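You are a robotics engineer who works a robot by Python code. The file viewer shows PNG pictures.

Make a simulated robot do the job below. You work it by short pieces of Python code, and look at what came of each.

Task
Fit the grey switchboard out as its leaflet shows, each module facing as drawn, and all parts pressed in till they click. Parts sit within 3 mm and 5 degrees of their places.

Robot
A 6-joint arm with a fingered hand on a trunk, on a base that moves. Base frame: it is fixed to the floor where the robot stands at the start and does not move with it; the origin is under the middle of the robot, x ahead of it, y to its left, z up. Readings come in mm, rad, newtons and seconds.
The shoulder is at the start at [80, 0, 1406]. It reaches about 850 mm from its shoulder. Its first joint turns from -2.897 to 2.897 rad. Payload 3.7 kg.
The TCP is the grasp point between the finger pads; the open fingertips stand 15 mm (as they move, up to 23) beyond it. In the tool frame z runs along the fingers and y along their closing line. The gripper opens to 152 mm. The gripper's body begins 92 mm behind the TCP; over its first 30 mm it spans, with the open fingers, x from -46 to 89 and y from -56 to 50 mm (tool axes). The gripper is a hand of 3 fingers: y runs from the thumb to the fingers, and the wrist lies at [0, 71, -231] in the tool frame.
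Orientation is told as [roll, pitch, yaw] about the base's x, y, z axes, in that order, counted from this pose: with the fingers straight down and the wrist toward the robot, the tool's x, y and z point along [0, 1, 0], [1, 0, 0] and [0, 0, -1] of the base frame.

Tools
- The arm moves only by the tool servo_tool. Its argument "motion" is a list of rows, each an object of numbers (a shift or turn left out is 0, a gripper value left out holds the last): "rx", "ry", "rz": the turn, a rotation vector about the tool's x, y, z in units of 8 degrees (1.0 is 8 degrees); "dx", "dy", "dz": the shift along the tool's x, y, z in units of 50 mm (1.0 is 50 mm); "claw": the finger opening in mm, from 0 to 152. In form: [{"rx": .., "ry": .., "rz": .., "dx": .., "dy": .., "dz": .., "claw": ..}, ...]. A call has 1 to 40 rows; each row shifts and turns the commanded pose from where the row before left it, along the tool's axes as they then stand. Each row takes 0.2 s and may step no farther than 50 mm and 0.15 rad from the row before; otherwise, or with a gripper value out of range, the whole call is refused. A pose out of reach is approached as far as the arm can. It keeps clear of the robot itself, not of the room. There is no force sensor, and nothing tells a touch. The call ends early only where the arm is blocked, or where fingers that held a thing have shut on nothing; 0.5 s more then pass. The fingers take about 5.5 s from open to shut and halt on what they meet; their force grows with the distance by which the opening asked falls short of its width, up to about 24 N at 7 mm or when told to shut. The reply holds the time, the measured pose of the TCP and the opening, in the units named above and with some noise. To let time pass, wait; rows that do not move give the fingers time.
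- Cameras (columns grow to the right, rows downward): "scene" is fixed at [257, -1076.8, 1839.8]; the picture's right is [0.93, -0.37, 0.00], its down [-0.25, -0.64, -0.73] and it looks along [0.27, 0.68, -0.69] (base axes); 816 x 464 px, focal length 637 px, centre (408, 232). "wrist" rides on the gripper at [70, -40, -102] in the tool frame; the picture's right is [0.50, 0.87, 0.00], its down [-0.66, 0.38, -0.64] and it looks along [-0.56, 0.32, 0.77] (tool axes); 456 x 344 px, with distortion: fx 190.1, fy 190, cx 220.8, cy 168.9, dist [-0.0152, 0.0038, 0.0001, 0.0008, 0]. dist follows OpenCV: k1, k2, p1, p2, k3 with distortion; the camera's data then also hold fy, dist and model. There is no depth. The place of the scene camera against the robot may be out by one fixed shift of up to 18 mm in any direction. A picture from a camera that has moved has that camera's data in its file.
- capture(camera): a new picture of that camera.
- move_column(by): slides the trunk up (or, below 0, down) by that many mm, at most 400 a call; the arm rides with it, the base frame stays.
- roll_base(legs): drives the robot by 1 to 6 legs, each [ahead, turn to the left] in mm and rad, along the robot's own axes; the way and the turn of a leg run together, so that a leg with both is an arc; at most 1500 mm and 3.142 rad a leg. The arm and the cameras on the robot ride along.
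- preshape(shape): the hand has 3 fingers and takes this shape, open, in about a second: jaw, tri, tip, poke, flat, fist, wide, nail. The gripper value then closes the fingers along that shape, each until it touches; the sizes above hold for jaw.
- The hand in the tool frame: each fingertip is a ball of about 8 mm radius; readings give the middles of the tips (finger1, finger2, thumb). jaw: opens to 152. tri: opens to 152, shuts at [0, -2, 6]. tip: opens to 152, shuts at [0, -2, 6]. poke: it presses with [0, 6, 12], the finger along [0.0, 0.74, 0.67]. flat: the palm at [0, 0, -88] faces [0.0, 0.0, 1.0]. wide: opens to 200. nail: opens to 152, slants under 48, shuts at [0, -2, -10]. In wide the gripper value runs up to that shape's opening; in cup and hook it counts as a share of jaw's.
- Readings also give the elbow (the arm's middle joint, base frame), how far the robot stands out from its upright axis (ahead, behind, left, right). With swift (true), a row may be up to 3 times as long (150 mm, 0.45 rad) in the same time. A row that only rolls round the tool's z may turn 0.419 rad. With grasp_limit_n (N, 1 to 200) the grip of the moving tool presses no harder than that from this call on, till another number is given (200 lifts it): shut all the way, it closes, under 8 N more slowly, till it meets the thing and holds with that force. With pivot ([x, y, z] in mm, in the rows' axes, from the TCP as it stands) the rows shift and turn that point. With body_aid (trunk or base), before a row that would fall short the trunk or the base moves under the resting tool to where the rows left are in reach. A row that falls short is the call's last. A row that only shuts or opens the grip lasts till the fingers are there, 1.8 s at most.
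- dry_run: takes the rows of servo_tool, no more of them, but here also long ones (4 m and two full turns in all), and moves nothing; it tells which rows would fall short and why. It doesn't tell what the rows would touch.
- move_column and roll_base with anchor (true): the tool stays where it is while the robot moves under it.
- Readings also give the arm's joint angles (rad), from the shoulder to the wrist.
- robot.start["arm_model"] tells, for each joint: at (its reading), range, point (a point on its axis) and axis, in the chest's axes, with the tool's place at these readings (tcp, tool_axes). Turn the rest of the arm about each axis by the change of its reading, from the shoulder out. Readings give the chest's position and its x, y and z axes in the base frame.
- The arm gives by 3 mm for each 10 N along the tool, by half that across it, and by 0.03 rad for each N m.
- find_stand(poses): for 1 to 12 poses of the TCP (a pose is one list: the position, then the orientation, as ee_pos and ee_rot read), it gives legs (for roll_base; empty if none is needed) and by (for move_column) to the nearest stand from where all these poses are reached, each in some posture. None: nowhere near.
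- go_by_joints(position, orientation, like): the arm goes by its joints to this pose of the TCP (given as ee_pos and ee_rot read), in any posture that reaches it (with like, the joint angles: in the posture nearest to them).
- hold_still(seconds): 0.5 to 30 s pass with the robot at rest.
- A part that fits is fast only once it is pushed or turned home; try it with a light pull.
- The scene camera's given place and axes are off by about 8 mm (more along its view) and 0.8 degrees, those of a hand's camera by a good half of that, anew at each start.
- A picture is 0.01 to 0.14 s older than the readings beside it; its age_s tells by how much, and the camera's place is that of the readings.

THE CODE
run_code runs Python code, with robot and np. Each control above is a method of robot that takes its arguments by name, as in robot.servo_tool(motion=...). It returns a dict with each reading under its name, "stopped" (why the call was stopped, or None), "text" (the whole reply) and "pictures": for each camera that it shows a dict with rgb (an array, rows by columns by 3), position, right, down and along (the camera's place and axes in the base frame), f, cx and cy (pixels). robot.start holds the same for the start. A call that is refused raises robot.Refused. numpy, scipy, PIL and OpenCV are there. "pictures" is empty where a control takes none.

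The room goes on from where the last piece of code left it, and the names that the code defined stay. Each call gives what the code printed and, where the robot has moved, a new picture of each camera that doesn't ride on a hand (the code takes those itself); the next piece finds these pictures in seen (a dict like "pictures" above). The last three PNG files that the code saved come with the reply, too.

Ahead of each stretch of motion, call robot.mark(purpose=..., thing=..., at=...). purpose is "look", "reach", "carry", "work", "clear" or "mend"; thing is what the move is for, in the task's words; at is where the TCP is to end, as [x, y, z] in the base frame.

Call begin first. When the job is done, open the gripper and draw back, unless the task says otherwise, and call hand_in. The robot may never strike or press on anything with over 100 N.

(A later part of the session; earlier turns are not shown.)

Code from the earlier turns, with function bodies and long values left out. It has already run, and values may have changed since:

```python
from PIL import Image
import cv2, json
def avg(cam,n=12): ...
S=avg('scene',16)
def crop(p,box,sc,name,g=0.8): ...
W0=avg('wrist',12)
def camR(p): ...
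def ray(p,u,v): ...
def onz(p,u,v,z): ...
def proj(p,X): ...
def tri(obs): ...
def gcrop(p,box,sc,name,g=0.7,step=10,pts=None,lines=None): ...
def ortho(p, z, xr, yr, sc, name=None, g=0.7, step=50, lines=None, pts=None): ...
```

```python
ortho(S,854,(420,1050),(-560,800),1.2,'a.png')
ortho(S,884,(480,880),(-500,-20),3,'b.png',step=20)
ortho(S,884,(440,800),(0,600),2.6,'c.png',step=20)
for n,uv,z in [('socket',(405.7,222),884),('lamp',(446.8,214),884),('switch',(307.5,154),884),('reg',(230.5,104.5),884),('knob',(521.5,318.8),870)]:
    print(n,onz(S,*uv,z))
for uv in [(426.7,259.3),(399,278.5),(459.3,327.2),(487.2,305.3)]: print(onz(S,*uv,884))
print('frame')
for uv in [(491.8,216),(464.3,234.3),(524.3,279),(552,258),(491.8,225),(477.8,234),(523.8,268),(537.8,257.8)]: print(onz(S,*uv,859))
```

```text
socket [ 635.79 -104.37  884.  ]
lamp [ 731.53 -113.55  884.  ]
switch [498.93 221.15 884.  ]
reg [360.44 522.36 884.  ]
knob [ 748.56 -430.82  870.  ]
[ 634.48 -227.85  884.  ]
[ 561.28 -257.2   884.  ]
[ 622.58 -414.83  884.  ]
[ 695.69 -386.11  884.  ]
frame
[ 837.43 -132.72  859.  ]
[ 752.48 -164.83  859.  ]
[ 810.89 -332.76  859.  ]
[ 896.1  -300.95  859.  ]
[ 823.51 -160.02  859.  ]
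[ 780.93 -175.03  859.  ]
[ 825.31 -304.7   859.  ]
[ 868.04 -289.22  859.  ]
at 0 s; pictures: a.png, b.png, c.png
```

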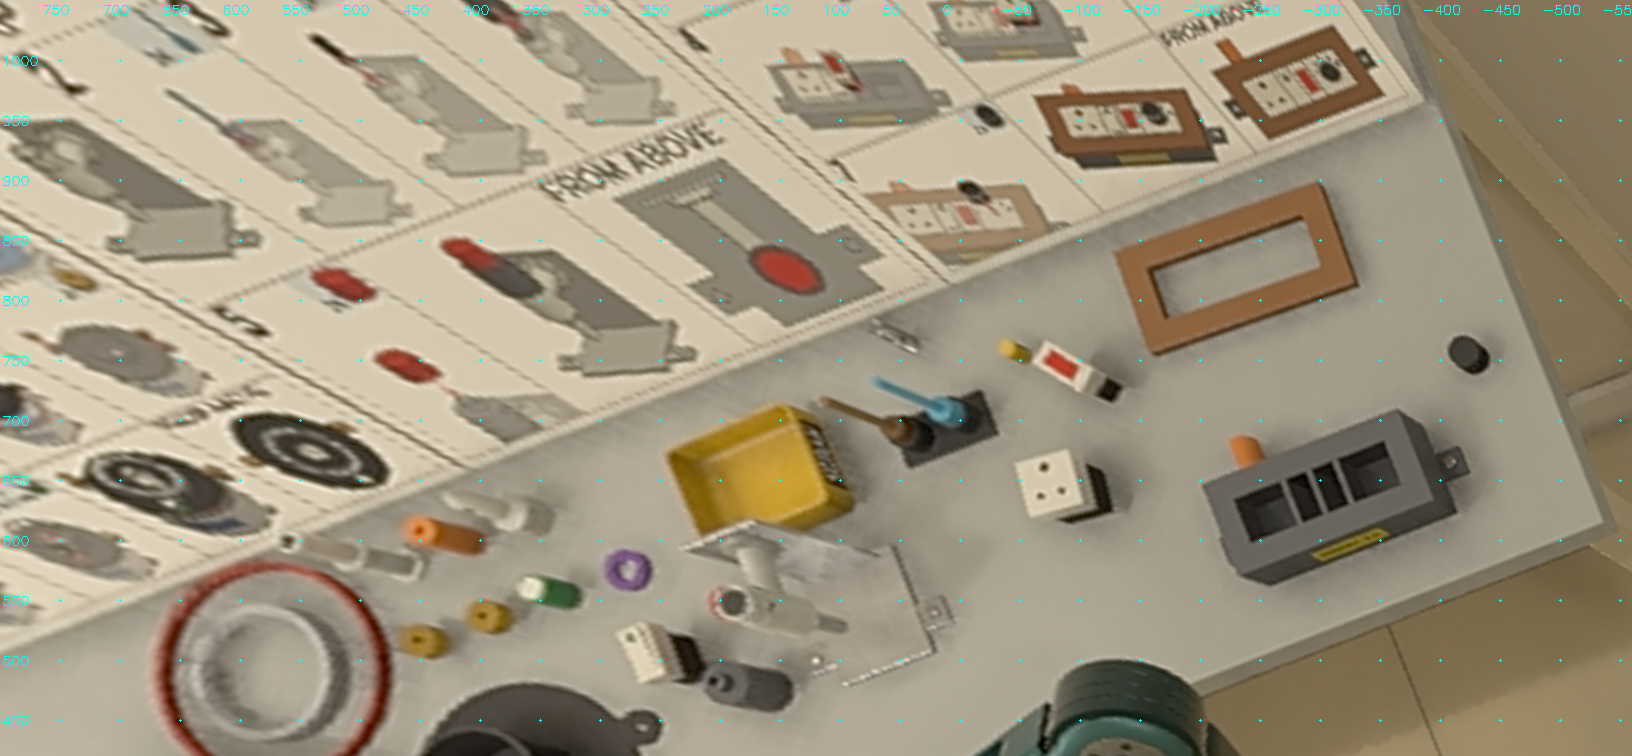

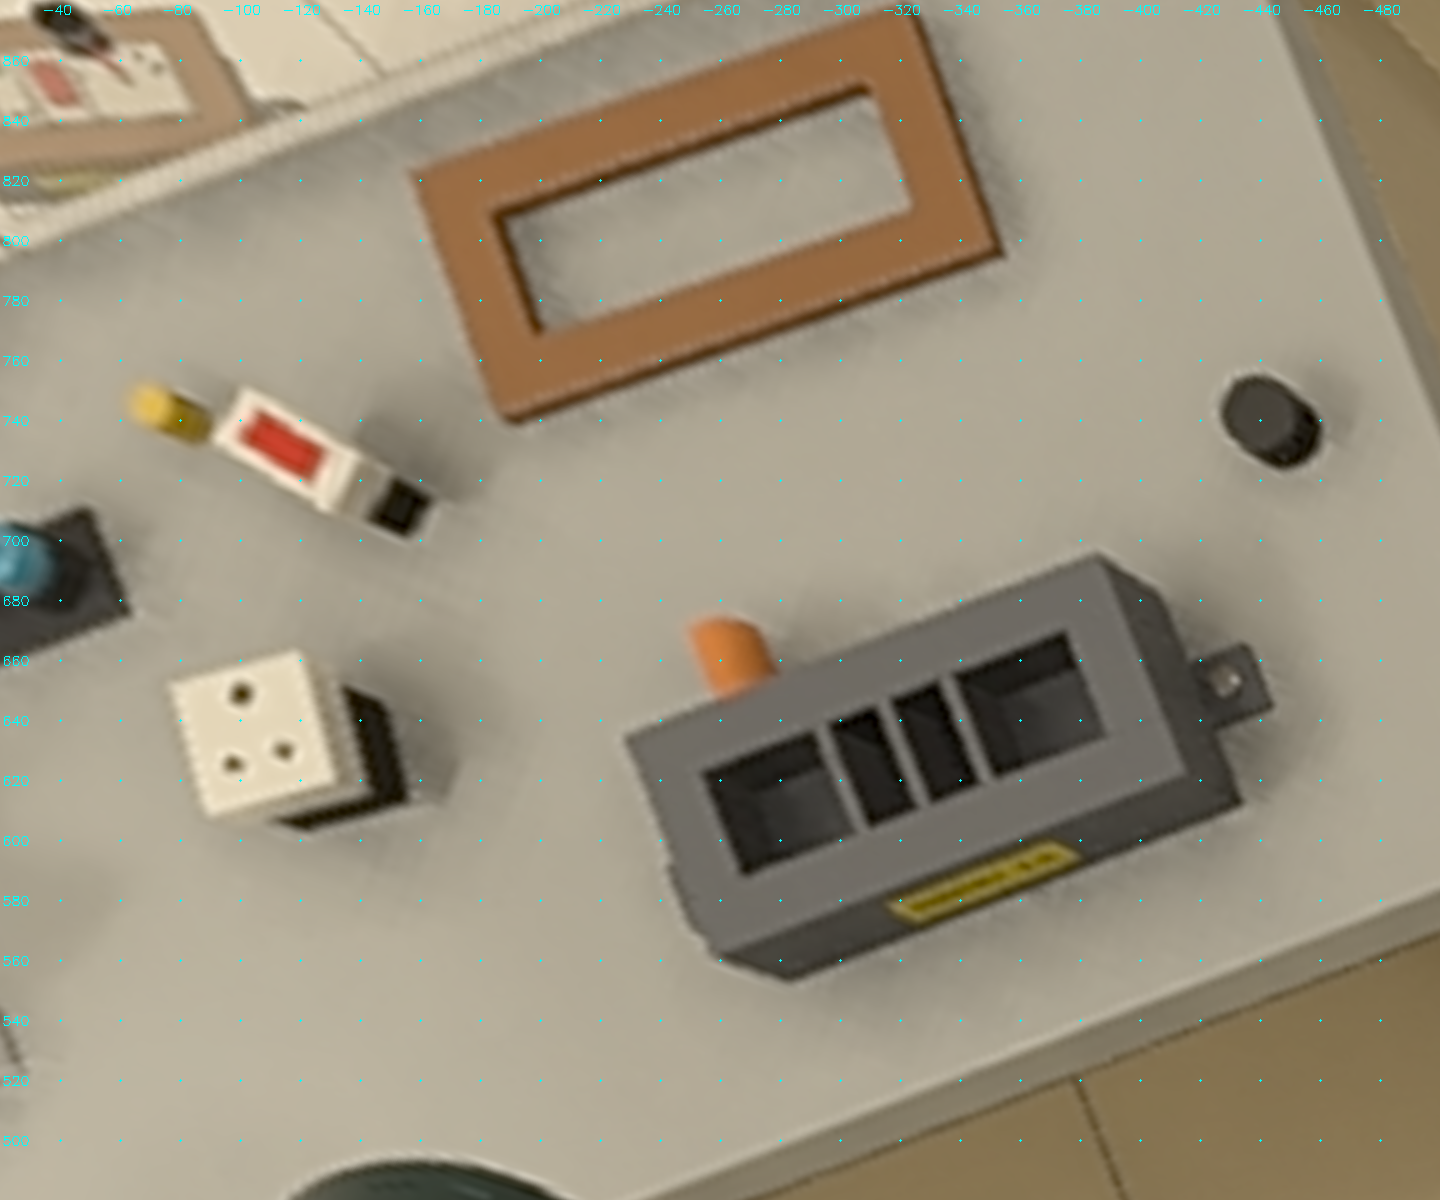

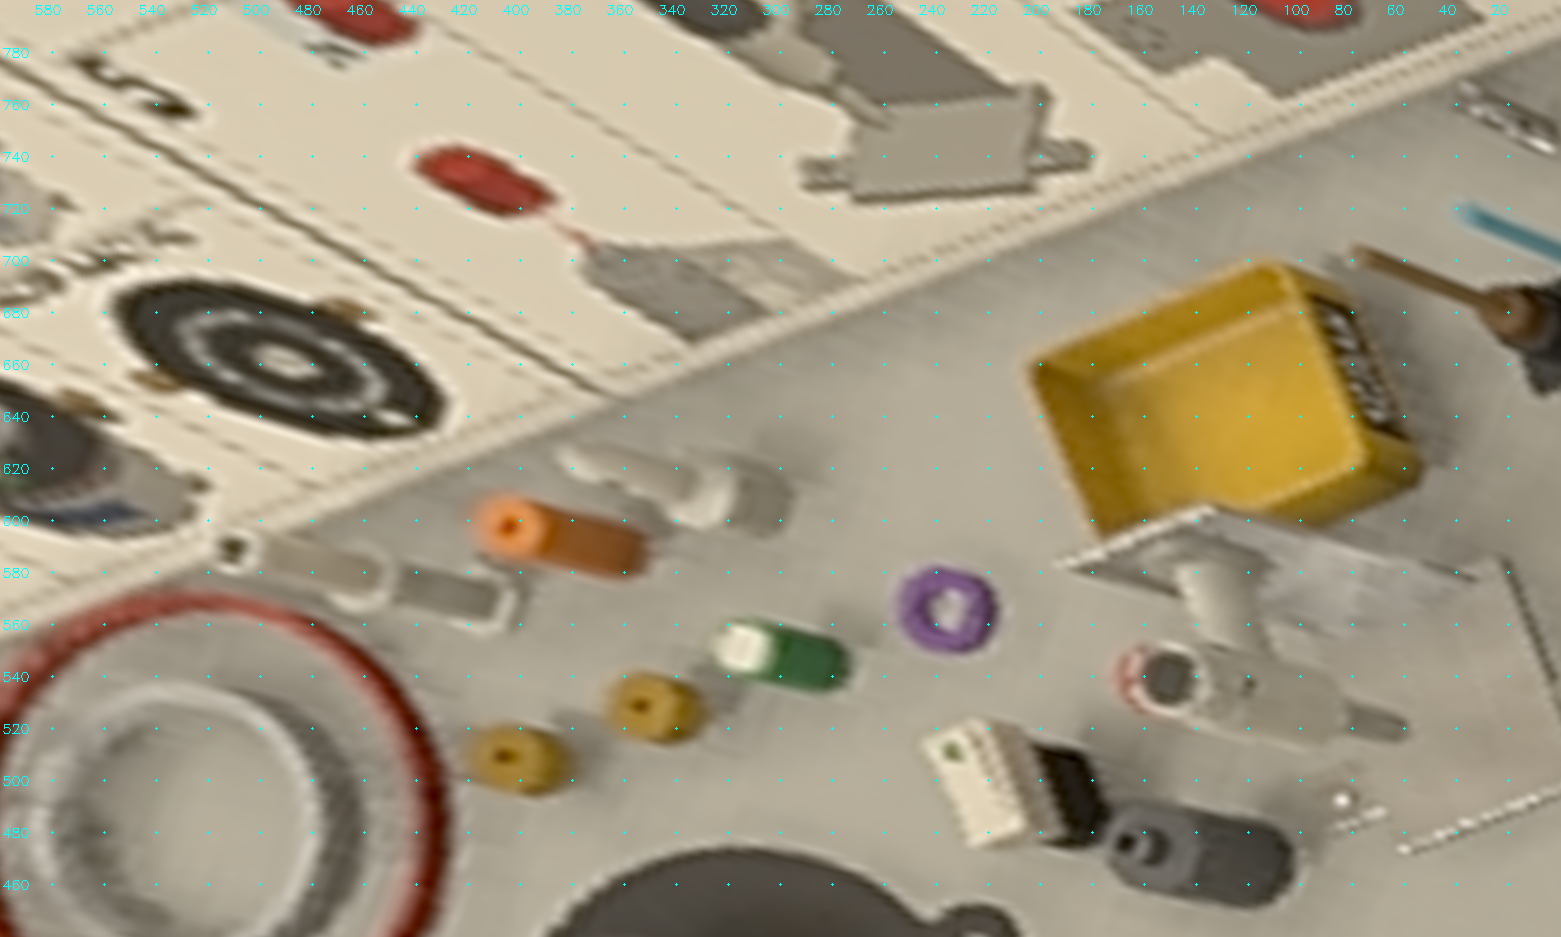

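```python
from scipy.spatial.transform import Rotation as Rot
from scipy.optimize import least_squares
AM=robot.start['arm_model']; q0=np.array(AM['at']); AP=np.array(AM['point']); AX=np.array(AM['axis']); RNG=np.array(AM['range'])
JI=[0,1,3,4,5,6]
def rv(v): return cv2.Rodrigues(np.array(v,float))[0]
def fk(q,full=False):
    R=np.eye(3); t=np.zeros(3); pts=[]
    for i in JI:
        pts.append(R@AP[i]+t)
        Ri=rv(AX[i]/np.linalg.norm(AX[i])*(q[i]-q0[i])); t=t+R@(AP[i]-Ri@AP[i]); R=R@Ri
    p=R@np.array(AM['tcp'])+t; Rt=R@np.array(AM['tool_axes']).T
    return (p,Rt,pts) if full else (p,Rt)
R0=np.array([[0,1,0],[1,0,0],[0,0,-1.]]).T
def Rrpy(e): return Rot.from_euler('xyz',e).as_matrix()@R0
def Ryaw(d): return Rrpy([0,0,np.radians(d)])
def ik(p,R,seed):
    def f(x):
        q=np.zeros(7); q[JI]=x; pp,RR=fk(q); return np.r_[pp-p,200*cv2.Rodrigues(RR@R.T)[0].ravel()]
    lo,hi=RNG[JI,0],RNG[JI,1]
    s=least_squares(f,np.clip(np.array(seed)[JI],lo+1e-3,hi-1e-3),bounds=(lo,hi),max_nfev=60); q=np.zeros(7); q[JI]=s.x
    return q,np.linalg.norm(s.fun)
# reach map: arm straight ahead, radial distance d, relative yaw
for dz in (-520,-420,-340):
    print('dz',dz)
    for rel in (0,30,60,90,120,150,165,180):
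        row=''
        for d in range(250,701,50):
            q,e=ik(np.array([80+d,0,dz]),Ryaw(rel),[0,0.4,0,0.9,-0.6*np.sin(np.radians(rel)),-1.4,-np.radians(rel)*0.95])
            row+=(' %4d'%d if e<0.5 else '    .')
        print(rel,row)
# leaflet plane, legs, base
print('leaflet bottom',onz(S,603,278.5,854),onz(S,457,185,854))
print('legs',onz(S,172,236,0),onz(S,568,430,0), 'table corners',onz(S,484,391,854),onz(S,655,235,854))
A_=np.array([np.cos(np.radians(21.3)),np.sin(np.radians(21.3)),0]); B_=np.array([-A_[1],A_[0],0])
o,d=ray(S,676.5,148.5); b0=onz(S,603,278.5,854); t=((b0-o)@B_)/(d@B_); top=o+t*d; print('leaflet top',top,top@A_,b0@A_)
```

```text
dz -520
0     .    .    .    .    .    .    .    .    .    .
30     .    .    .    .    .    .    .    .    .    .
60     .    .    .    .  450    .    .    .    .    .
90   250  300  350  400  450  500    .    .    .    .
120   250  300  350  400  450  500  550    .    .    .
150   250  300  350  400  450  500  550    .    .    .
165   250  300  350  400  450  500  550  600    .    .
180     .    .    .    .    .    .    .    .    .    .
dz -420
0     .    .    .    .    .    .    .    .    .    .
30     .    .    .    .    .    .    .    .    .    .
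60     .    .    .    .    .    .    .    .    .    .
90     .    .    .    .    .  500  550    .    .    .
120   250  300  350  400  450  500  550  600    .    .
150   250  300  350  400  450  500  550  600    .    .
165   250  300  350  400  450  500  550  600    .    .
180     .    .    .    .    .    .    .    .    .    .
dz -340
0     .    .    .    .    .    .    .    .    .    .
30     .    .    .    .    .    .    .    .    .    .
60     .    .    .    .    .    .    .    .    .    .
90     .    .    .    .    .    .  550    .    .    .
120     .    .    .    .  450  500  550  600    .    .
150     .    .  350  400  450  500  550  600  650    .
165     .    .  350  400  450  500  550  600  650    .
180     .    .    .    .    .    .    .    .    .    .
leaflet bottom [ 967.39 -388.17  854.  ] [813.02   4.64 854.  ]
legs [  47.28 1072.97    0.  ] [1107.97 -300.27    0.  ] table corners [ 614.7  -540.04  854.  ] [1151.37 -319.25  854.  ]
leaflet top [1107.23 -333.65 1112.74] 910.3961557393761 760.3004704349122
at 0 s; pictures: none, as the robot has not moved
```

```python
import time
t0=time.time()
ds=np.arange(250,701,25); rels=np.arange(40,181,10); MAP={}
for dz in (-560,-520,-470):
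    M=np.zeros((len(rels),len(ds)))
    for i,rel in enumerate(rels):
        for j,d in enumerate(ds):
            q,e=ik(np.array([80+d,0,dz]),Ryaw(rel),[0,0.9,0,1.0,-0.7*np.sin(np.radians(rel)),-1.4,-np.radians(rel)*0.95])
            m=np.minimum(q-RNG[:,0],RNG[:,1]-q); m[3]-=0.25
            M[i,j]=m[JI].min() if e<0.5 else -0.3
    MAP[dz]=M; print(dz); print('   ',' '.join('%4d'%d for d in ds))
    for i,rel in enumerate(rels): print('%3d'%rel,' '.join('%4d'%np.degrees(m) if m>-0.3 else '   .' for m in M[i]))
print(time.time()-t0)
ortho(S,884,(280,460),(420,640),6,'a.png',step=20)
gcrop(S,(205,85,260,130),20,'b.png')
ortho(S,300,(-400,500),(-500,500),1,'c.png',step=100)
```

```text
-560
     250  275  300  325  350  375  400  425  450  475  500  525  550  575  600  625  650  675  700
 40    .    .    .    .    .    .    .    0    8    .    .    .    .    .    .    .    .    .    .
 50    .    .    .    .    .    .    .    2    9    .    .    .    .    .    .    .    .    .    .
 60    .    .    .    .    .    .    1    5   11    .    .    .    .    .    .    .    .    .    .
 70    .    .    .    .    1    3    5    9   13   12    .    .    .    .    .    .    .    .    .
 80    1    2    3    4    6    8   10   13   17   22    .    .    .    .    .    .    .    .    .
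 90    6    7    8   10   11   13   15   18   21   25   10    .    .    .    .    .    .    .    .
100   12   13   14   16   17   19   21   23   26   29   22    .    .    .    .    .    .    .    .
110   19   20   21   22   23   24   26   28   31   34   30   10    .    .    .    .    .    .    .
120   19   23   27   28   29   30   32   34   36   39   36   21    .    .    .    .    .    .    .
130   18   21   25   29   34   36   38   40   42   44   40   28    6    .    .    .    .    .    .
140   16   20   24   28   32   37   42   42   43   44   44   34   18    .    .    .    .    .    .
150   15   19   22   26   31   31   31   31   32   32   34   36   24    .    .    .    .    .    .
160   14   18   20   19   19   19   19   19   19   20   20   22   24    2    .    .    .    .    .
170    7    7    6    6    5    5    5    5    6    6    6    7    8    9    .    .    .    .    .
180    .    .    .    .    .    .    .    .    .    .    .    .    .    .    .    .    .    .    .
-520
     250  275  300  325  350  375  400  425  450  475  500  525  550  575  600  625  650  675  700
 40    .    .    .    .    .    .    .    .    .    7    .    .    .    .    .    .    .    .    .
 50    .    .    .    .    .    .    .    .    .    6    .    .    .    .    .    .    .    .    .
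 60    .    .    .    .    .    .    .    .    1    7    .    .    .    .    .    .    .    .    .
 70    .    .    .    .    .    .    .    1    5   10   11    .    .    .    .    .    .    .    .
 80    .    .    .    .    .    1    3    6    9   13   19    .    .    .    .    .    .    .    .
 90    0    1    2    3    5    7    9   11   14   17   22    9    .    .    .    .    .    .    .
100    6    7    8    9   11   12   14   16   19   22   26   22    .    .    .    .    .    .    .
110   12   13   14   15   16   18   20   22   24   27   30   30    9    .    .    .    .    .    .
120   11   15   19   21   22   24   25   27   29   32   35   36   21    .    .    .    .    .    .
130   10   13   17   22   26   29   31   32   34   37   40   41   28    4    .    .    .    .    .
140    8   12   16   20   24   29   34   37   38   39   41   42   34   17    .    .    .    .    .
150    7   10   14   18   23   27   27   27   28   28   29   31   33   24    .    .    .    .    .
160    6   10   13   16   16   16   16   16   16   17   17   18   20   22   -2    .    .    .    .
170    6    5    5    4    4    4    4    4    4    4    5    5    6    7    8    .    .    .    .
180    .    .    .    .    .    .    .    .    .    .    .    .    .    .    .    .    .    .    .
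-470
     250  275  300  325  350  375  400  425  450  475  500  525  550  575  600  625  650  675  700
 40    .    .    .    .    .    .    .    .    .    .    3    .    .    .    .    .    .    .    .
 50    .    .    .    .    .    .    .    .    .    .    1    .    .    .    .    .    .    .    .
 60    .    .    .    .    .    .    .    .    .    .    3    .    .    .    .    .    .    .    .
 70    .    .    .    .    .    .    .    .    .    0    5   10    .    .    .    .    .    .    .
 80    .    .    .    .    .    .    .    .    1    4    9   15    .    .    .    .    .    .    .
 90    .    .    .    .    .    .    1    3    6    9   13   18    8    .    .    .    .    .    .
100    .    .    0    1    3    4    6    9   11   14   17   22   22    .    .    .    .    .    .
110    4    5    6    7    8   10   12   14   16   19   22   26   30    8    .    .    .    .    .
120    2    6   11   13   14   15   17   19   21   24   27   30   35   21    .    .    .    .    .
130    1    4    9   13   18   20   22   24   26   28   31   35   39   29    2    .    .    .    .
140    0    3    7   11   16   21   26   28   30   33   35   37   39   34   17    .    .    .    .
150   -1    1    5   10   14   19   23   23   24   24   25   26   28   30   24    .    .    .    .
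160   -2    0    4    8   13   13   13   13   13   14   14   15   16   17   20    .    .    .    .
170   -3    0    3    3    2    2    2    2    3    3    3    3    4    5    6    6    .    .    .
180    .    .    .    .    .    .    .    .    .    .    .    .    .    .    .    .    .    .    .
13.247668743133545
at 0 s; pictures: a.png, b.png, c.png
```

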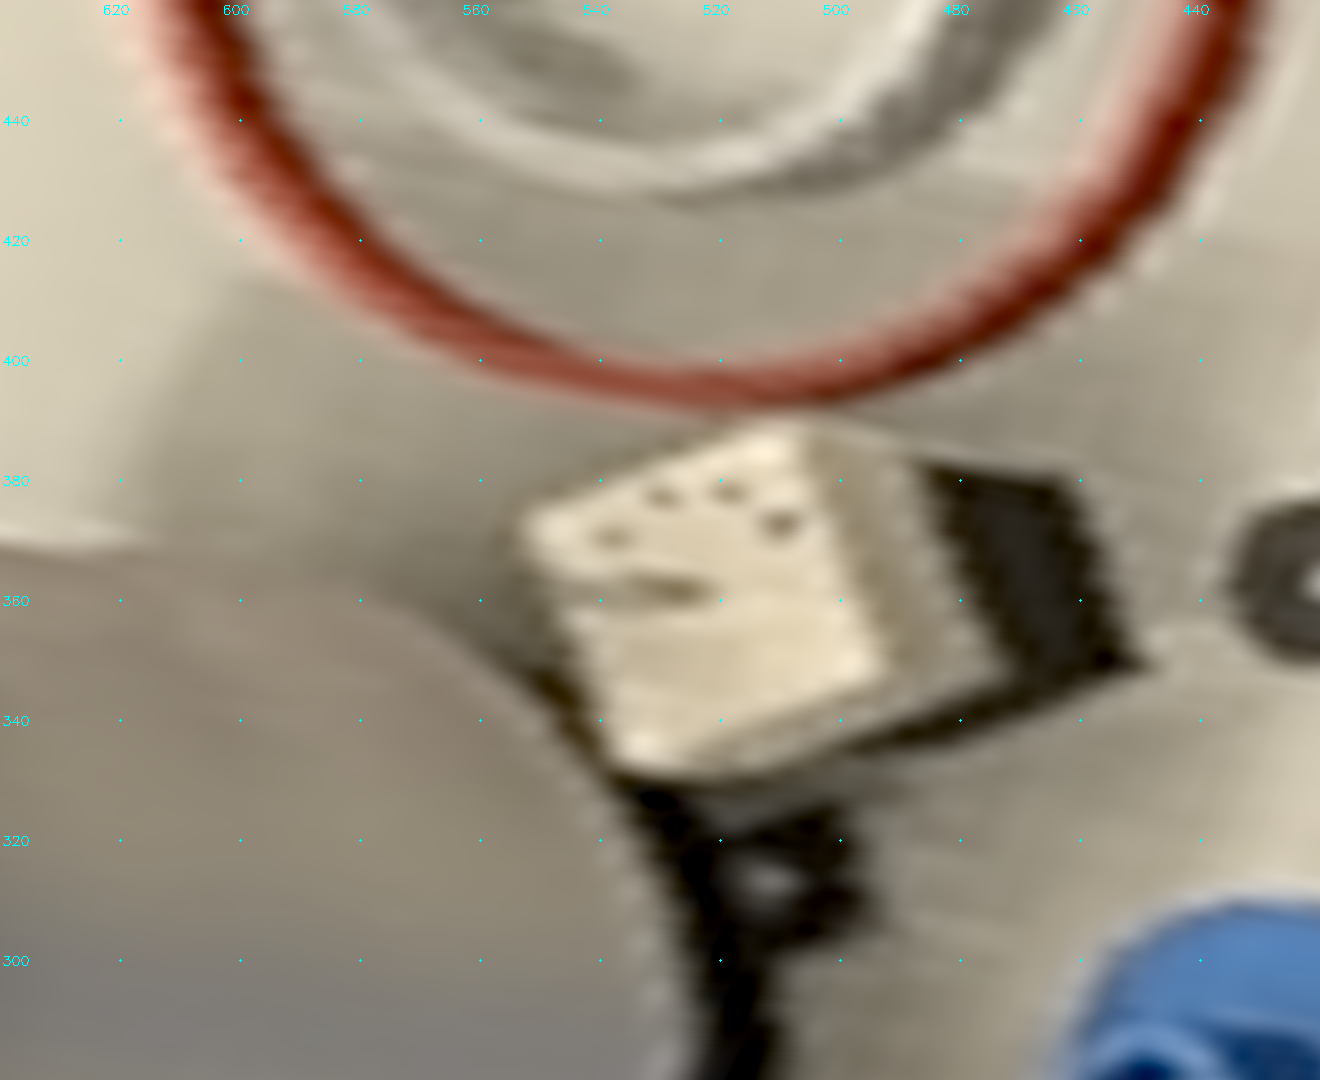

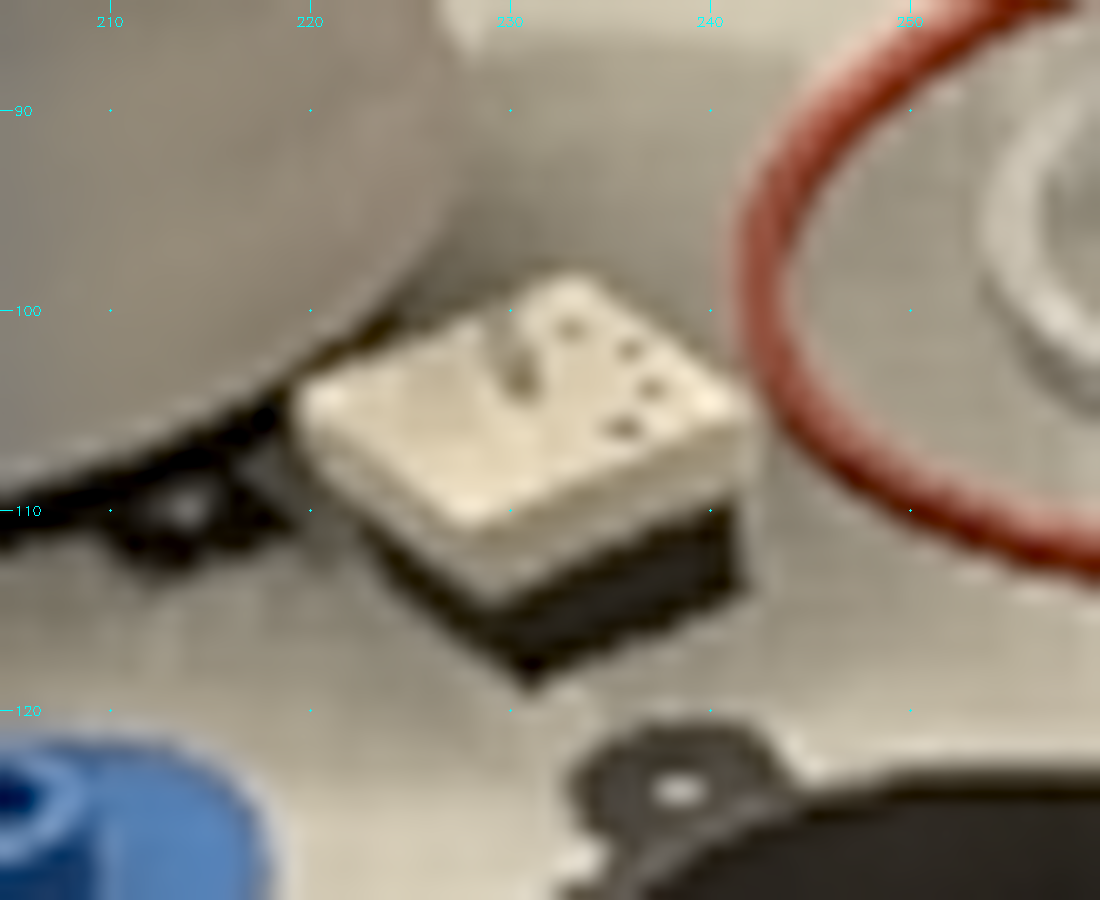

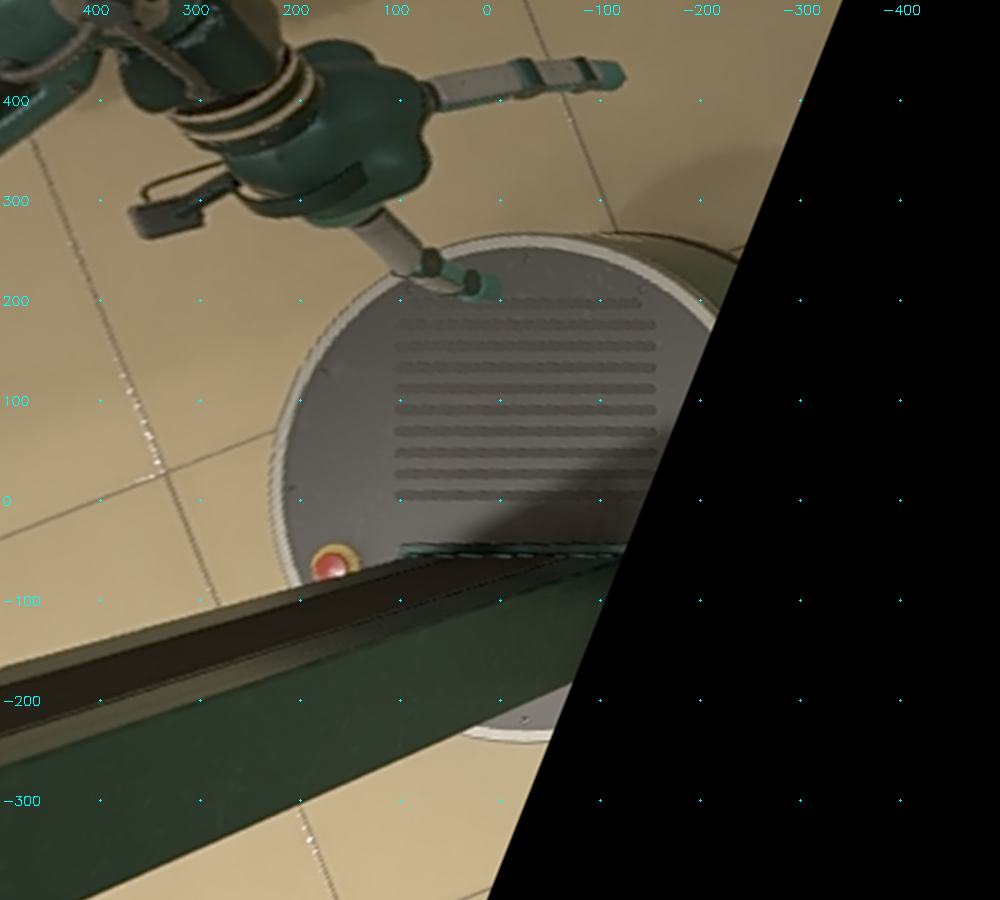

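```python
from scipy.interpolate import RegularGridInterpolator as RGI
I3=RGI(([-560,-520,-470],rels,ds),np.degrees(np.array([MAP[k] for k in (-560,-520,-470)])),bounds_error=False,fill_value=-20)
def marg(sh,p,psi,cz):
    d=np.hypot(p[0]-sh[0],p[1]-sh[1]); az=np.degrees(np.arctan2(p[1]-sh[1],p[0]-sh[0]))
    return float(I3([np.clip(p[2]-cz,-560,-470),psi-az,d])[0])
jobs={'socket':((636,-104,887),-5,(612,-279,905),[81.3,111.3,141.3]),
'switch':((499,221,887),4,(624,-310,905),[81.3,141.3]),
'lamp':((731,-113,887),39,(632,-331,905),[81.3,141.3]),
'frame':((824,-232,868),-1,(628,-321,900),[81.3,141.3]),
'knob':((748,-431,870),0,(645,-363,910),[81.3,96,111.3,126,141.3])}
for names in (['socket','switch','lamp'],['socket','switch','lamp','frame','knob']):
    res=[]
    for cz in (1406,1440):
      for x in range(150,400,15):
        for y in range(-350,50,15):
            ms=[max((min(marg((x,y),jobs[n][0],ps+jobs[n][1],cz),marg((x,y),jobs[n][2],ps,cz)),ps) for ps in jobs[n][3]) for n in names]
            res.append((round(min(ms)[0],1),cz,x,y,[(round(m),p) for m,p in ms]))
    res.sort(reverse=True)
    for r_ in res[:8]: print(r_)
    print()
```

```text
(18.2, 1440, 240, -185, [(23, 141.3), (18, 141.3), (20, 81.3)])
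(17.7, 1440, 210, -170, [(22, 111.3), (18, 141.3), (19, 81.3)])
(17.5, 1406, 195, -185, [(22, 141.3), (18, 141.3), (18, 81.3)])
(17.4, 1440, 255, -185, [(22, 141.3), (17, 141.3), (19, 81.3)])
(16.7, 1440, 225, -170, [(21, 141.3), (17, 141.3), (22, 81.3)])
(16.5, 1440, 270, -185, [(21, 141.3), (16, 141.3), (18, 81.3)])
(16.5, 1440, 270, -200, [(23, 141.3), (18, 141.3), (17, 81.3)])
(16.4, 1440, 225, -185, [(23, 141.3), (16, 141.3), (21, 81.3)])

(15.9, 1440, 285, -200, [(21, 141.3), (18, 141.3), (16, 81.3), (17, 141.3), (34, 111.3)])
(15.5, 1440, 300, -200, [(19, 141.3), (18, 141.3), (16, 81.3), (16, 141.3), (33, 111.3)])
(15.1, 1440, 315, -200, [(18, 141.3), (17, 141.3), (15, 81.3), (15, 141.3), (30, 111.3)])
(14.1, 1440, 285, -185, [(20, 141.3), (16, 141.3), (18, 81.3), (14, 141.3), (34, 111.3)])
(13.9, 1440, 330, -200, [(16, 141.3), (15, 141.3), (15, 81.3), (14, 141.3), (28, 111.3)])
(13.9, 1440, 300, -215, [(20, 141.3), (16, 141.3), (14, 81.3), (19, 141.3), (32, 111.3)])
(13.6, 1440, 315, -215, [(18, 141.3), (18, 141.3), (14, 81.3), (18, 141.3), (29, 111.3)])
(13.4, 1440, 345, -230, [(13, 141.3), (14, 141.3), (14, 141.3), (17, 141.3), (24, 111.3)])
at 0 s; pictures: none, as the robot has not moved
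```

```python
from scipy.spatial.transform import Slerp
def avg(cam,n=10):
    a=[];P=[];Rs=[]
    for i in range(n):
        r=robot.capture(camera=cam); p=r['pictures'][cam]; a.append(p['rgb'].astype(np.float32)); P.append(p['position']); Rs.append(camR(p))
    p=dict(p); p['rgb']=np.mean(a,0); p['position']=np.mean(P,0); U,_,V=np.linalg.svd(np.mean(Rs,0)); Rm=U@V
    p['right'],p['down'],p['along']=Rm; p['pstd']=np.std(P,0); p['rstd']=np.std(Rs,0).max()
    return p
W0=avg('wrist',16); print(W0['position'],W0['pstd'],W0['rstd'])
print(robot.capture(camera='wrist').keys())
CMD={'p':np.array(AM['tcp'])+np.array([0,0,1406.]),'R':Ryaw(0),'w':152}
def rows_for(poses,p=None,R=None):
    p=CMD['p'].copy() if p is None else p; R=CMD['R'].copy() if R is None else R; rows=[]
    for (pn,Rn,w) in poses:
        d=R.T@(pn-p)/50; r=np.degrees(Rot.from_matrix(R.T@Rn).as_rotvec())/8
        row=dict(dx=float(d[0]),dy=float(d[1]),dz=float(d[2]),rx=float(r[0]),ry=float(r[1]),rz=float(r[2]))
        if w is not None: row['claw']=float(w)
        rows.append(row); p,R=pn,Rn
    return rows
def path(way,step=30,ang=6.5,w=None,blend=25,ease=True):
    # way: list of (pos, yaw or R); rounded corners, eased ends
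    P=[CMD['p']]+[np.array(a[0],float) for a in way]; Rs=[CMD['R']]+[Ryaw(a[1]) if np.isscalar(a[1]) else a[1] for a in way]
    c=[0]
    for i in range(1,len(P)): c.append(c[-1]+max(np.linalg.norm(P[i]-P[i-1])/step,np.degrees(Rot.from_matrix(Rs[i-1].T@Rs[i]).magnitude())/ang,1e-3))
    c=np.array(c); T=c[-1]; sl=Slerp(c,Rot.from_matrix(Rs)); P=np.array(P)
    n=int(np.ceil(T+(1.2 if ease and T>2 else 0))); v=np.ones(n)
    if ease and n>=4: v[0]=v[-1]=0.4
    s=np.cumsum(v)/v.sum()*T; out=[]
    for si in s:
        h=min(blend/step,si,T-si); ss=np.clip(si+np.linspace(-h,h,9),0,T)
        out.append((np.array([np.interp(ss,c,P[:,k]).mean() for k in range(3)]),sl(ss).mean().as_matrix(),w))
    return out
LAST={}
def show(r):
    LAST['r']=r
    print('t',r.get('time_s'),'stop',r['stopped'],'pos',r['ee_pos'],'cmd',CMD['p'],'rot',np.degrees(r['ee_rot']),'w',r['width'],'tips',r['fingertips'],'q',r['joint angles'],'chest',r['chest position'])
def go(poses,**k):
    r=robot.servo_tool(motion=rows_for(poses),**k); CMD['p'],CMD['R']=poses[-1][0].copy(),poses[-1][1].copy(); show(r)
    return r
def dry(poses): print(len(poses),robot.dry_run(motion=rows_for(poses))['text'])
ps=path([((420,-330,945),55),((500,-250,965),95),((615,-112,985),136)]); dry(ps)
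```

```text
[ 274.9 -354.1 1025.6] [0. 0. 0.] 2.220446049250313e-16
dict_keys(['stopped', 'text', 'taken', 'pictures'])
23 every row is in reach
fingertips at the last pose, as now bent (base frame): [[534.0, -135.0, 979.0], [636.0, -30.0, 979.0], [676.0, -170.0, 979.0]]
at 0 s; pictures: scene
```

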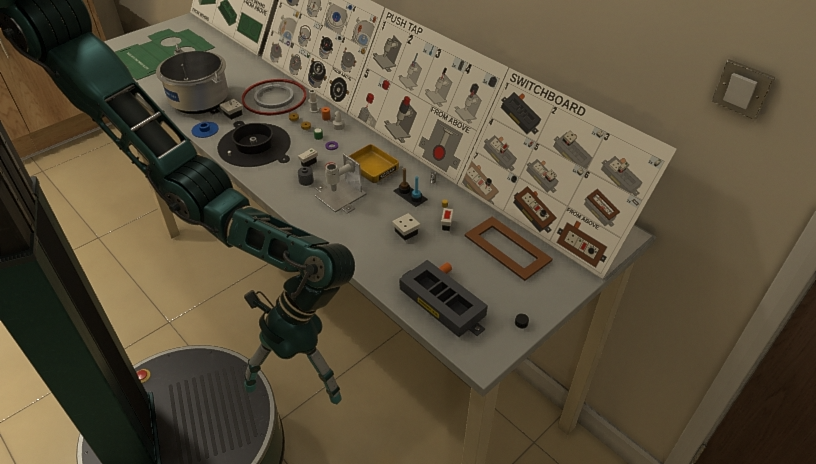

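```python
robot.mark(purpose='reach',thing='socket module',at=[636,-104,890])
r=robot.move_column(by=40); CMD['p'][2]+=40; show(r)
VIEWS={}
def snap(name,scene=False,n=10):
    p=avg('wrist',n); r=LAST['r']
    p['cmd_p']=CMD['p'].copy(); p['cmd_R']=CMD['R'].copy(); p['r']={k:v for k,v in r.items() if k!='pictures'}
    if scene: p['scene']=avg('scene',n)
    VIEWS[name]=p; return p
def full(p,name,sc=3): gcrop(p,(0,0,p['rgb'].shape[1],p['rgb'].shape[0]),sc,name,g=0.8,step=20)
r=go(path([((510,-315,968),76)]))
v=snap('v1',True); full(v,'a.png'); print(r['text'])
```

```text
t 1.1 stop None pos [313.6, -423.7, 961.2] cmd [ 313.6 -422.7  962.9] rot [0.17 0.   0.  ] w 151.8 tips [[73.6, 41.8, 6.0], [-72.5, 42.2, 6.7], [0.8, -84.3, 6.6]] q [0.948, 0.75, 0.0, 0.848, -0.606, -1.979, -1.086] chest [0.1, 0.6, 1446.4]
t 4.2 stop None pos [508.7, -314.8, 967.3] cmd [ 510. -315.  968.] rot [ 0.29  0.17 75.8 ] w 151.8 tips [[73.6, 41.8, 6.0], [-72.5, 42.2, 6.7], [0.8, -84.3, 6.6]] q [0.501, 0.702, 0.0, 0.965, -0.679, -1.485, -1.829] chest [-0.1, 0.8, 1446.4]
time_s: 4.2
ee_pos: [508.7, -314.8, 967.3]
ee_rot: [0.005, 0.003, 1.323]
width: 151.8
shape: jaw
fingertips: [[73.6, 41.8, 6.0], [-72.5, 42.2, 6.7], [0.8, -84.3, 6.6]]
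joint angles: [0.501, 0.702, 0.0, 0.965, -0.679, -1.485, -1.829]
elbow: [294.6, -116.4, 1207.9]
joints allow a turn about the tool's z of: [0.524, -1.047]
trunk travel left (down, up): [-806.0, 34.0]
robot x, y, heading: [-0.9, 0.0, -0.003]
stands out: [602.0, 268.0, 304.0, 408.0]
chest position: [-0.1, 0.8, 1446.4]
chest axes: [[1.0, 0.0, -0.0001], [0.0, 1.0, 0.0002], [0.0001, -0.0002, 1.0]]
at 4 s; pictures: scene, a.png
```

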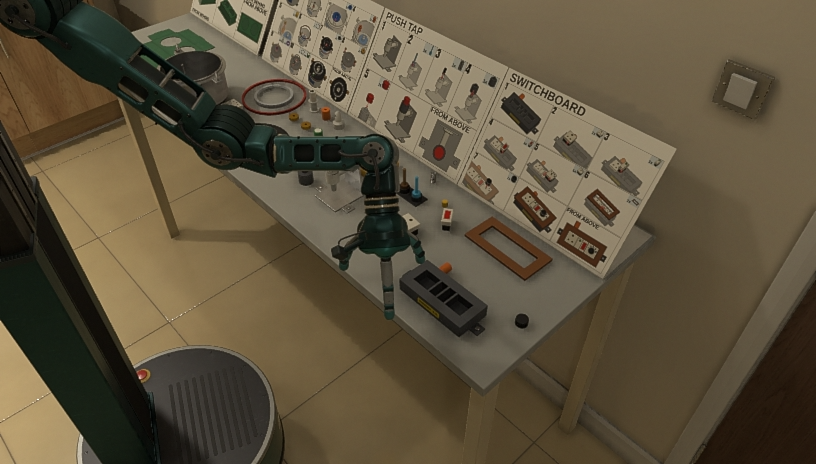

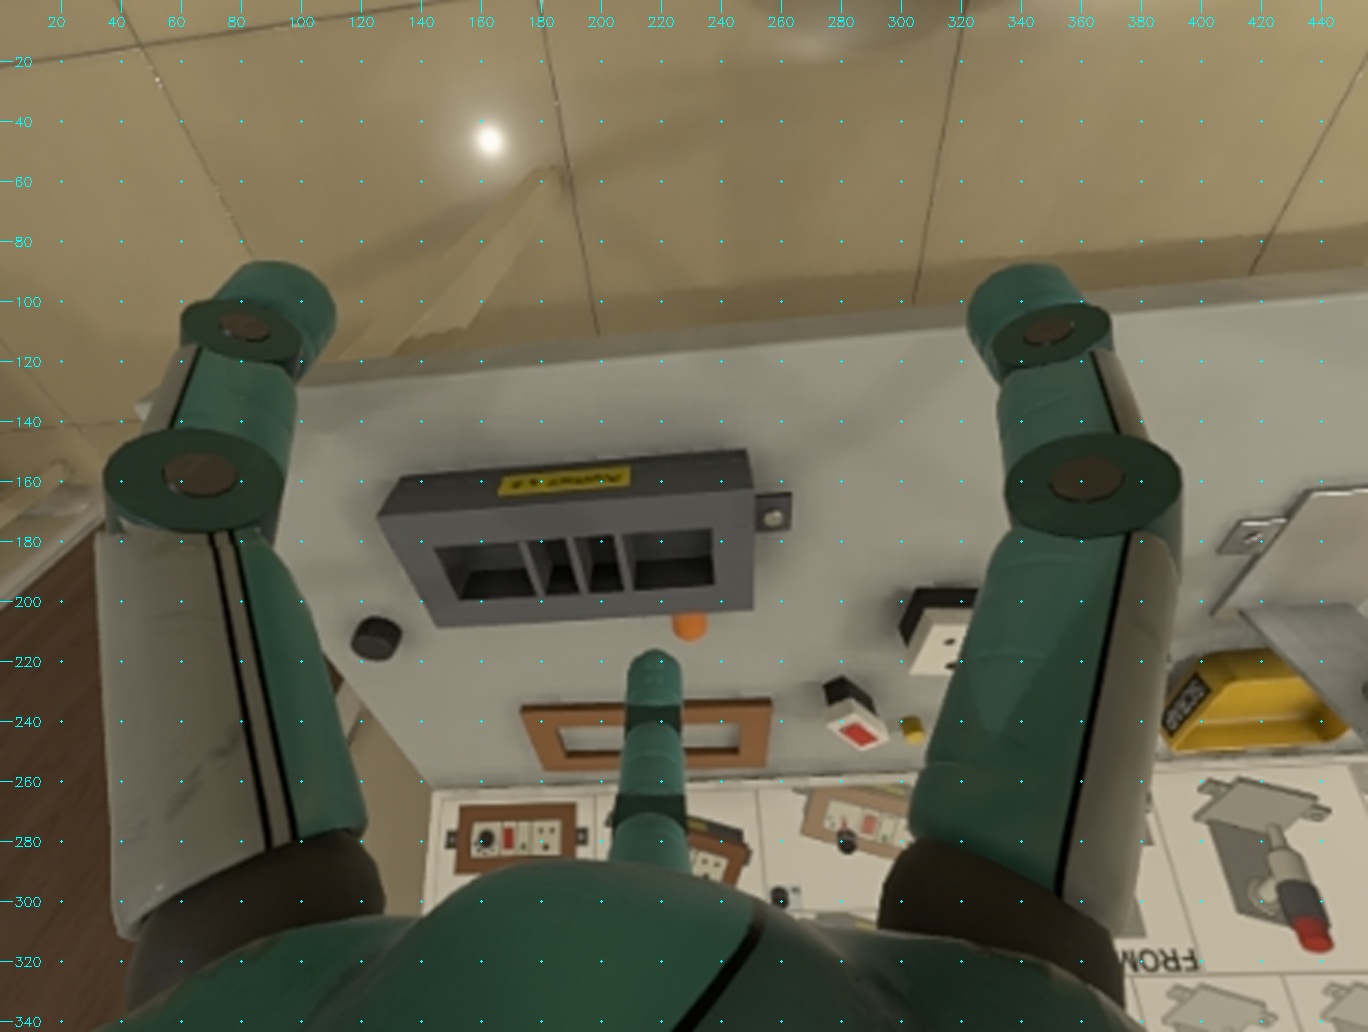

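```python
r=go(path([((568,-218,968),106)],w=125))
v=snap('v2',True); full(v,'a.png')
ps=path([((630,-110,962),136)],w=92); dry(ps)
r=go(ps)
v=snap('v3',True); full(v,'b.png')
gcrop(VIEWS['v1'],(140,225,320,305),8,'c.png',step=0)
```

```text
t 5.9 stop None pos [568.2, -216.8, 966.9] cmd [ 568. -218.  968.] rot [  0.11  -0.11 106.23] w 124.3 tips [[60.0, 35.0, 7.0], [-61.2, 34.5, 7.2], [0.5, -70.8, 5.6]] q [0.307, 0.627, 0.0, 1.107, -0.579, -1.342, -2.14] chest [-0.1, 1.0, 1446.4]
6 every row is in reach
fingertips at the last pose, as now bent (base frame): [[563.0, -130.0, 955.0], [647.0, -42.0, 955.0], [681.0, -160.0, 956.0]]
t 7.4 stop None pos [629.3, -111.3, 961.6] cmd [ 630. -110.  962.] rot [  0.17  -0.06 136.13] w 91.6 tips [[46.0, 26.9, 7.0], [-47.1, 27.1, 7.5], [-0.1, -54.1, 5.6]] q [0.122, 0.672, 0.0, 1.0, -0.443, -1.122, -2.421] chest [0.7, 1.1, 1446.0]
at 7 s; pictures: scene, a.png, b.png, c.png
```

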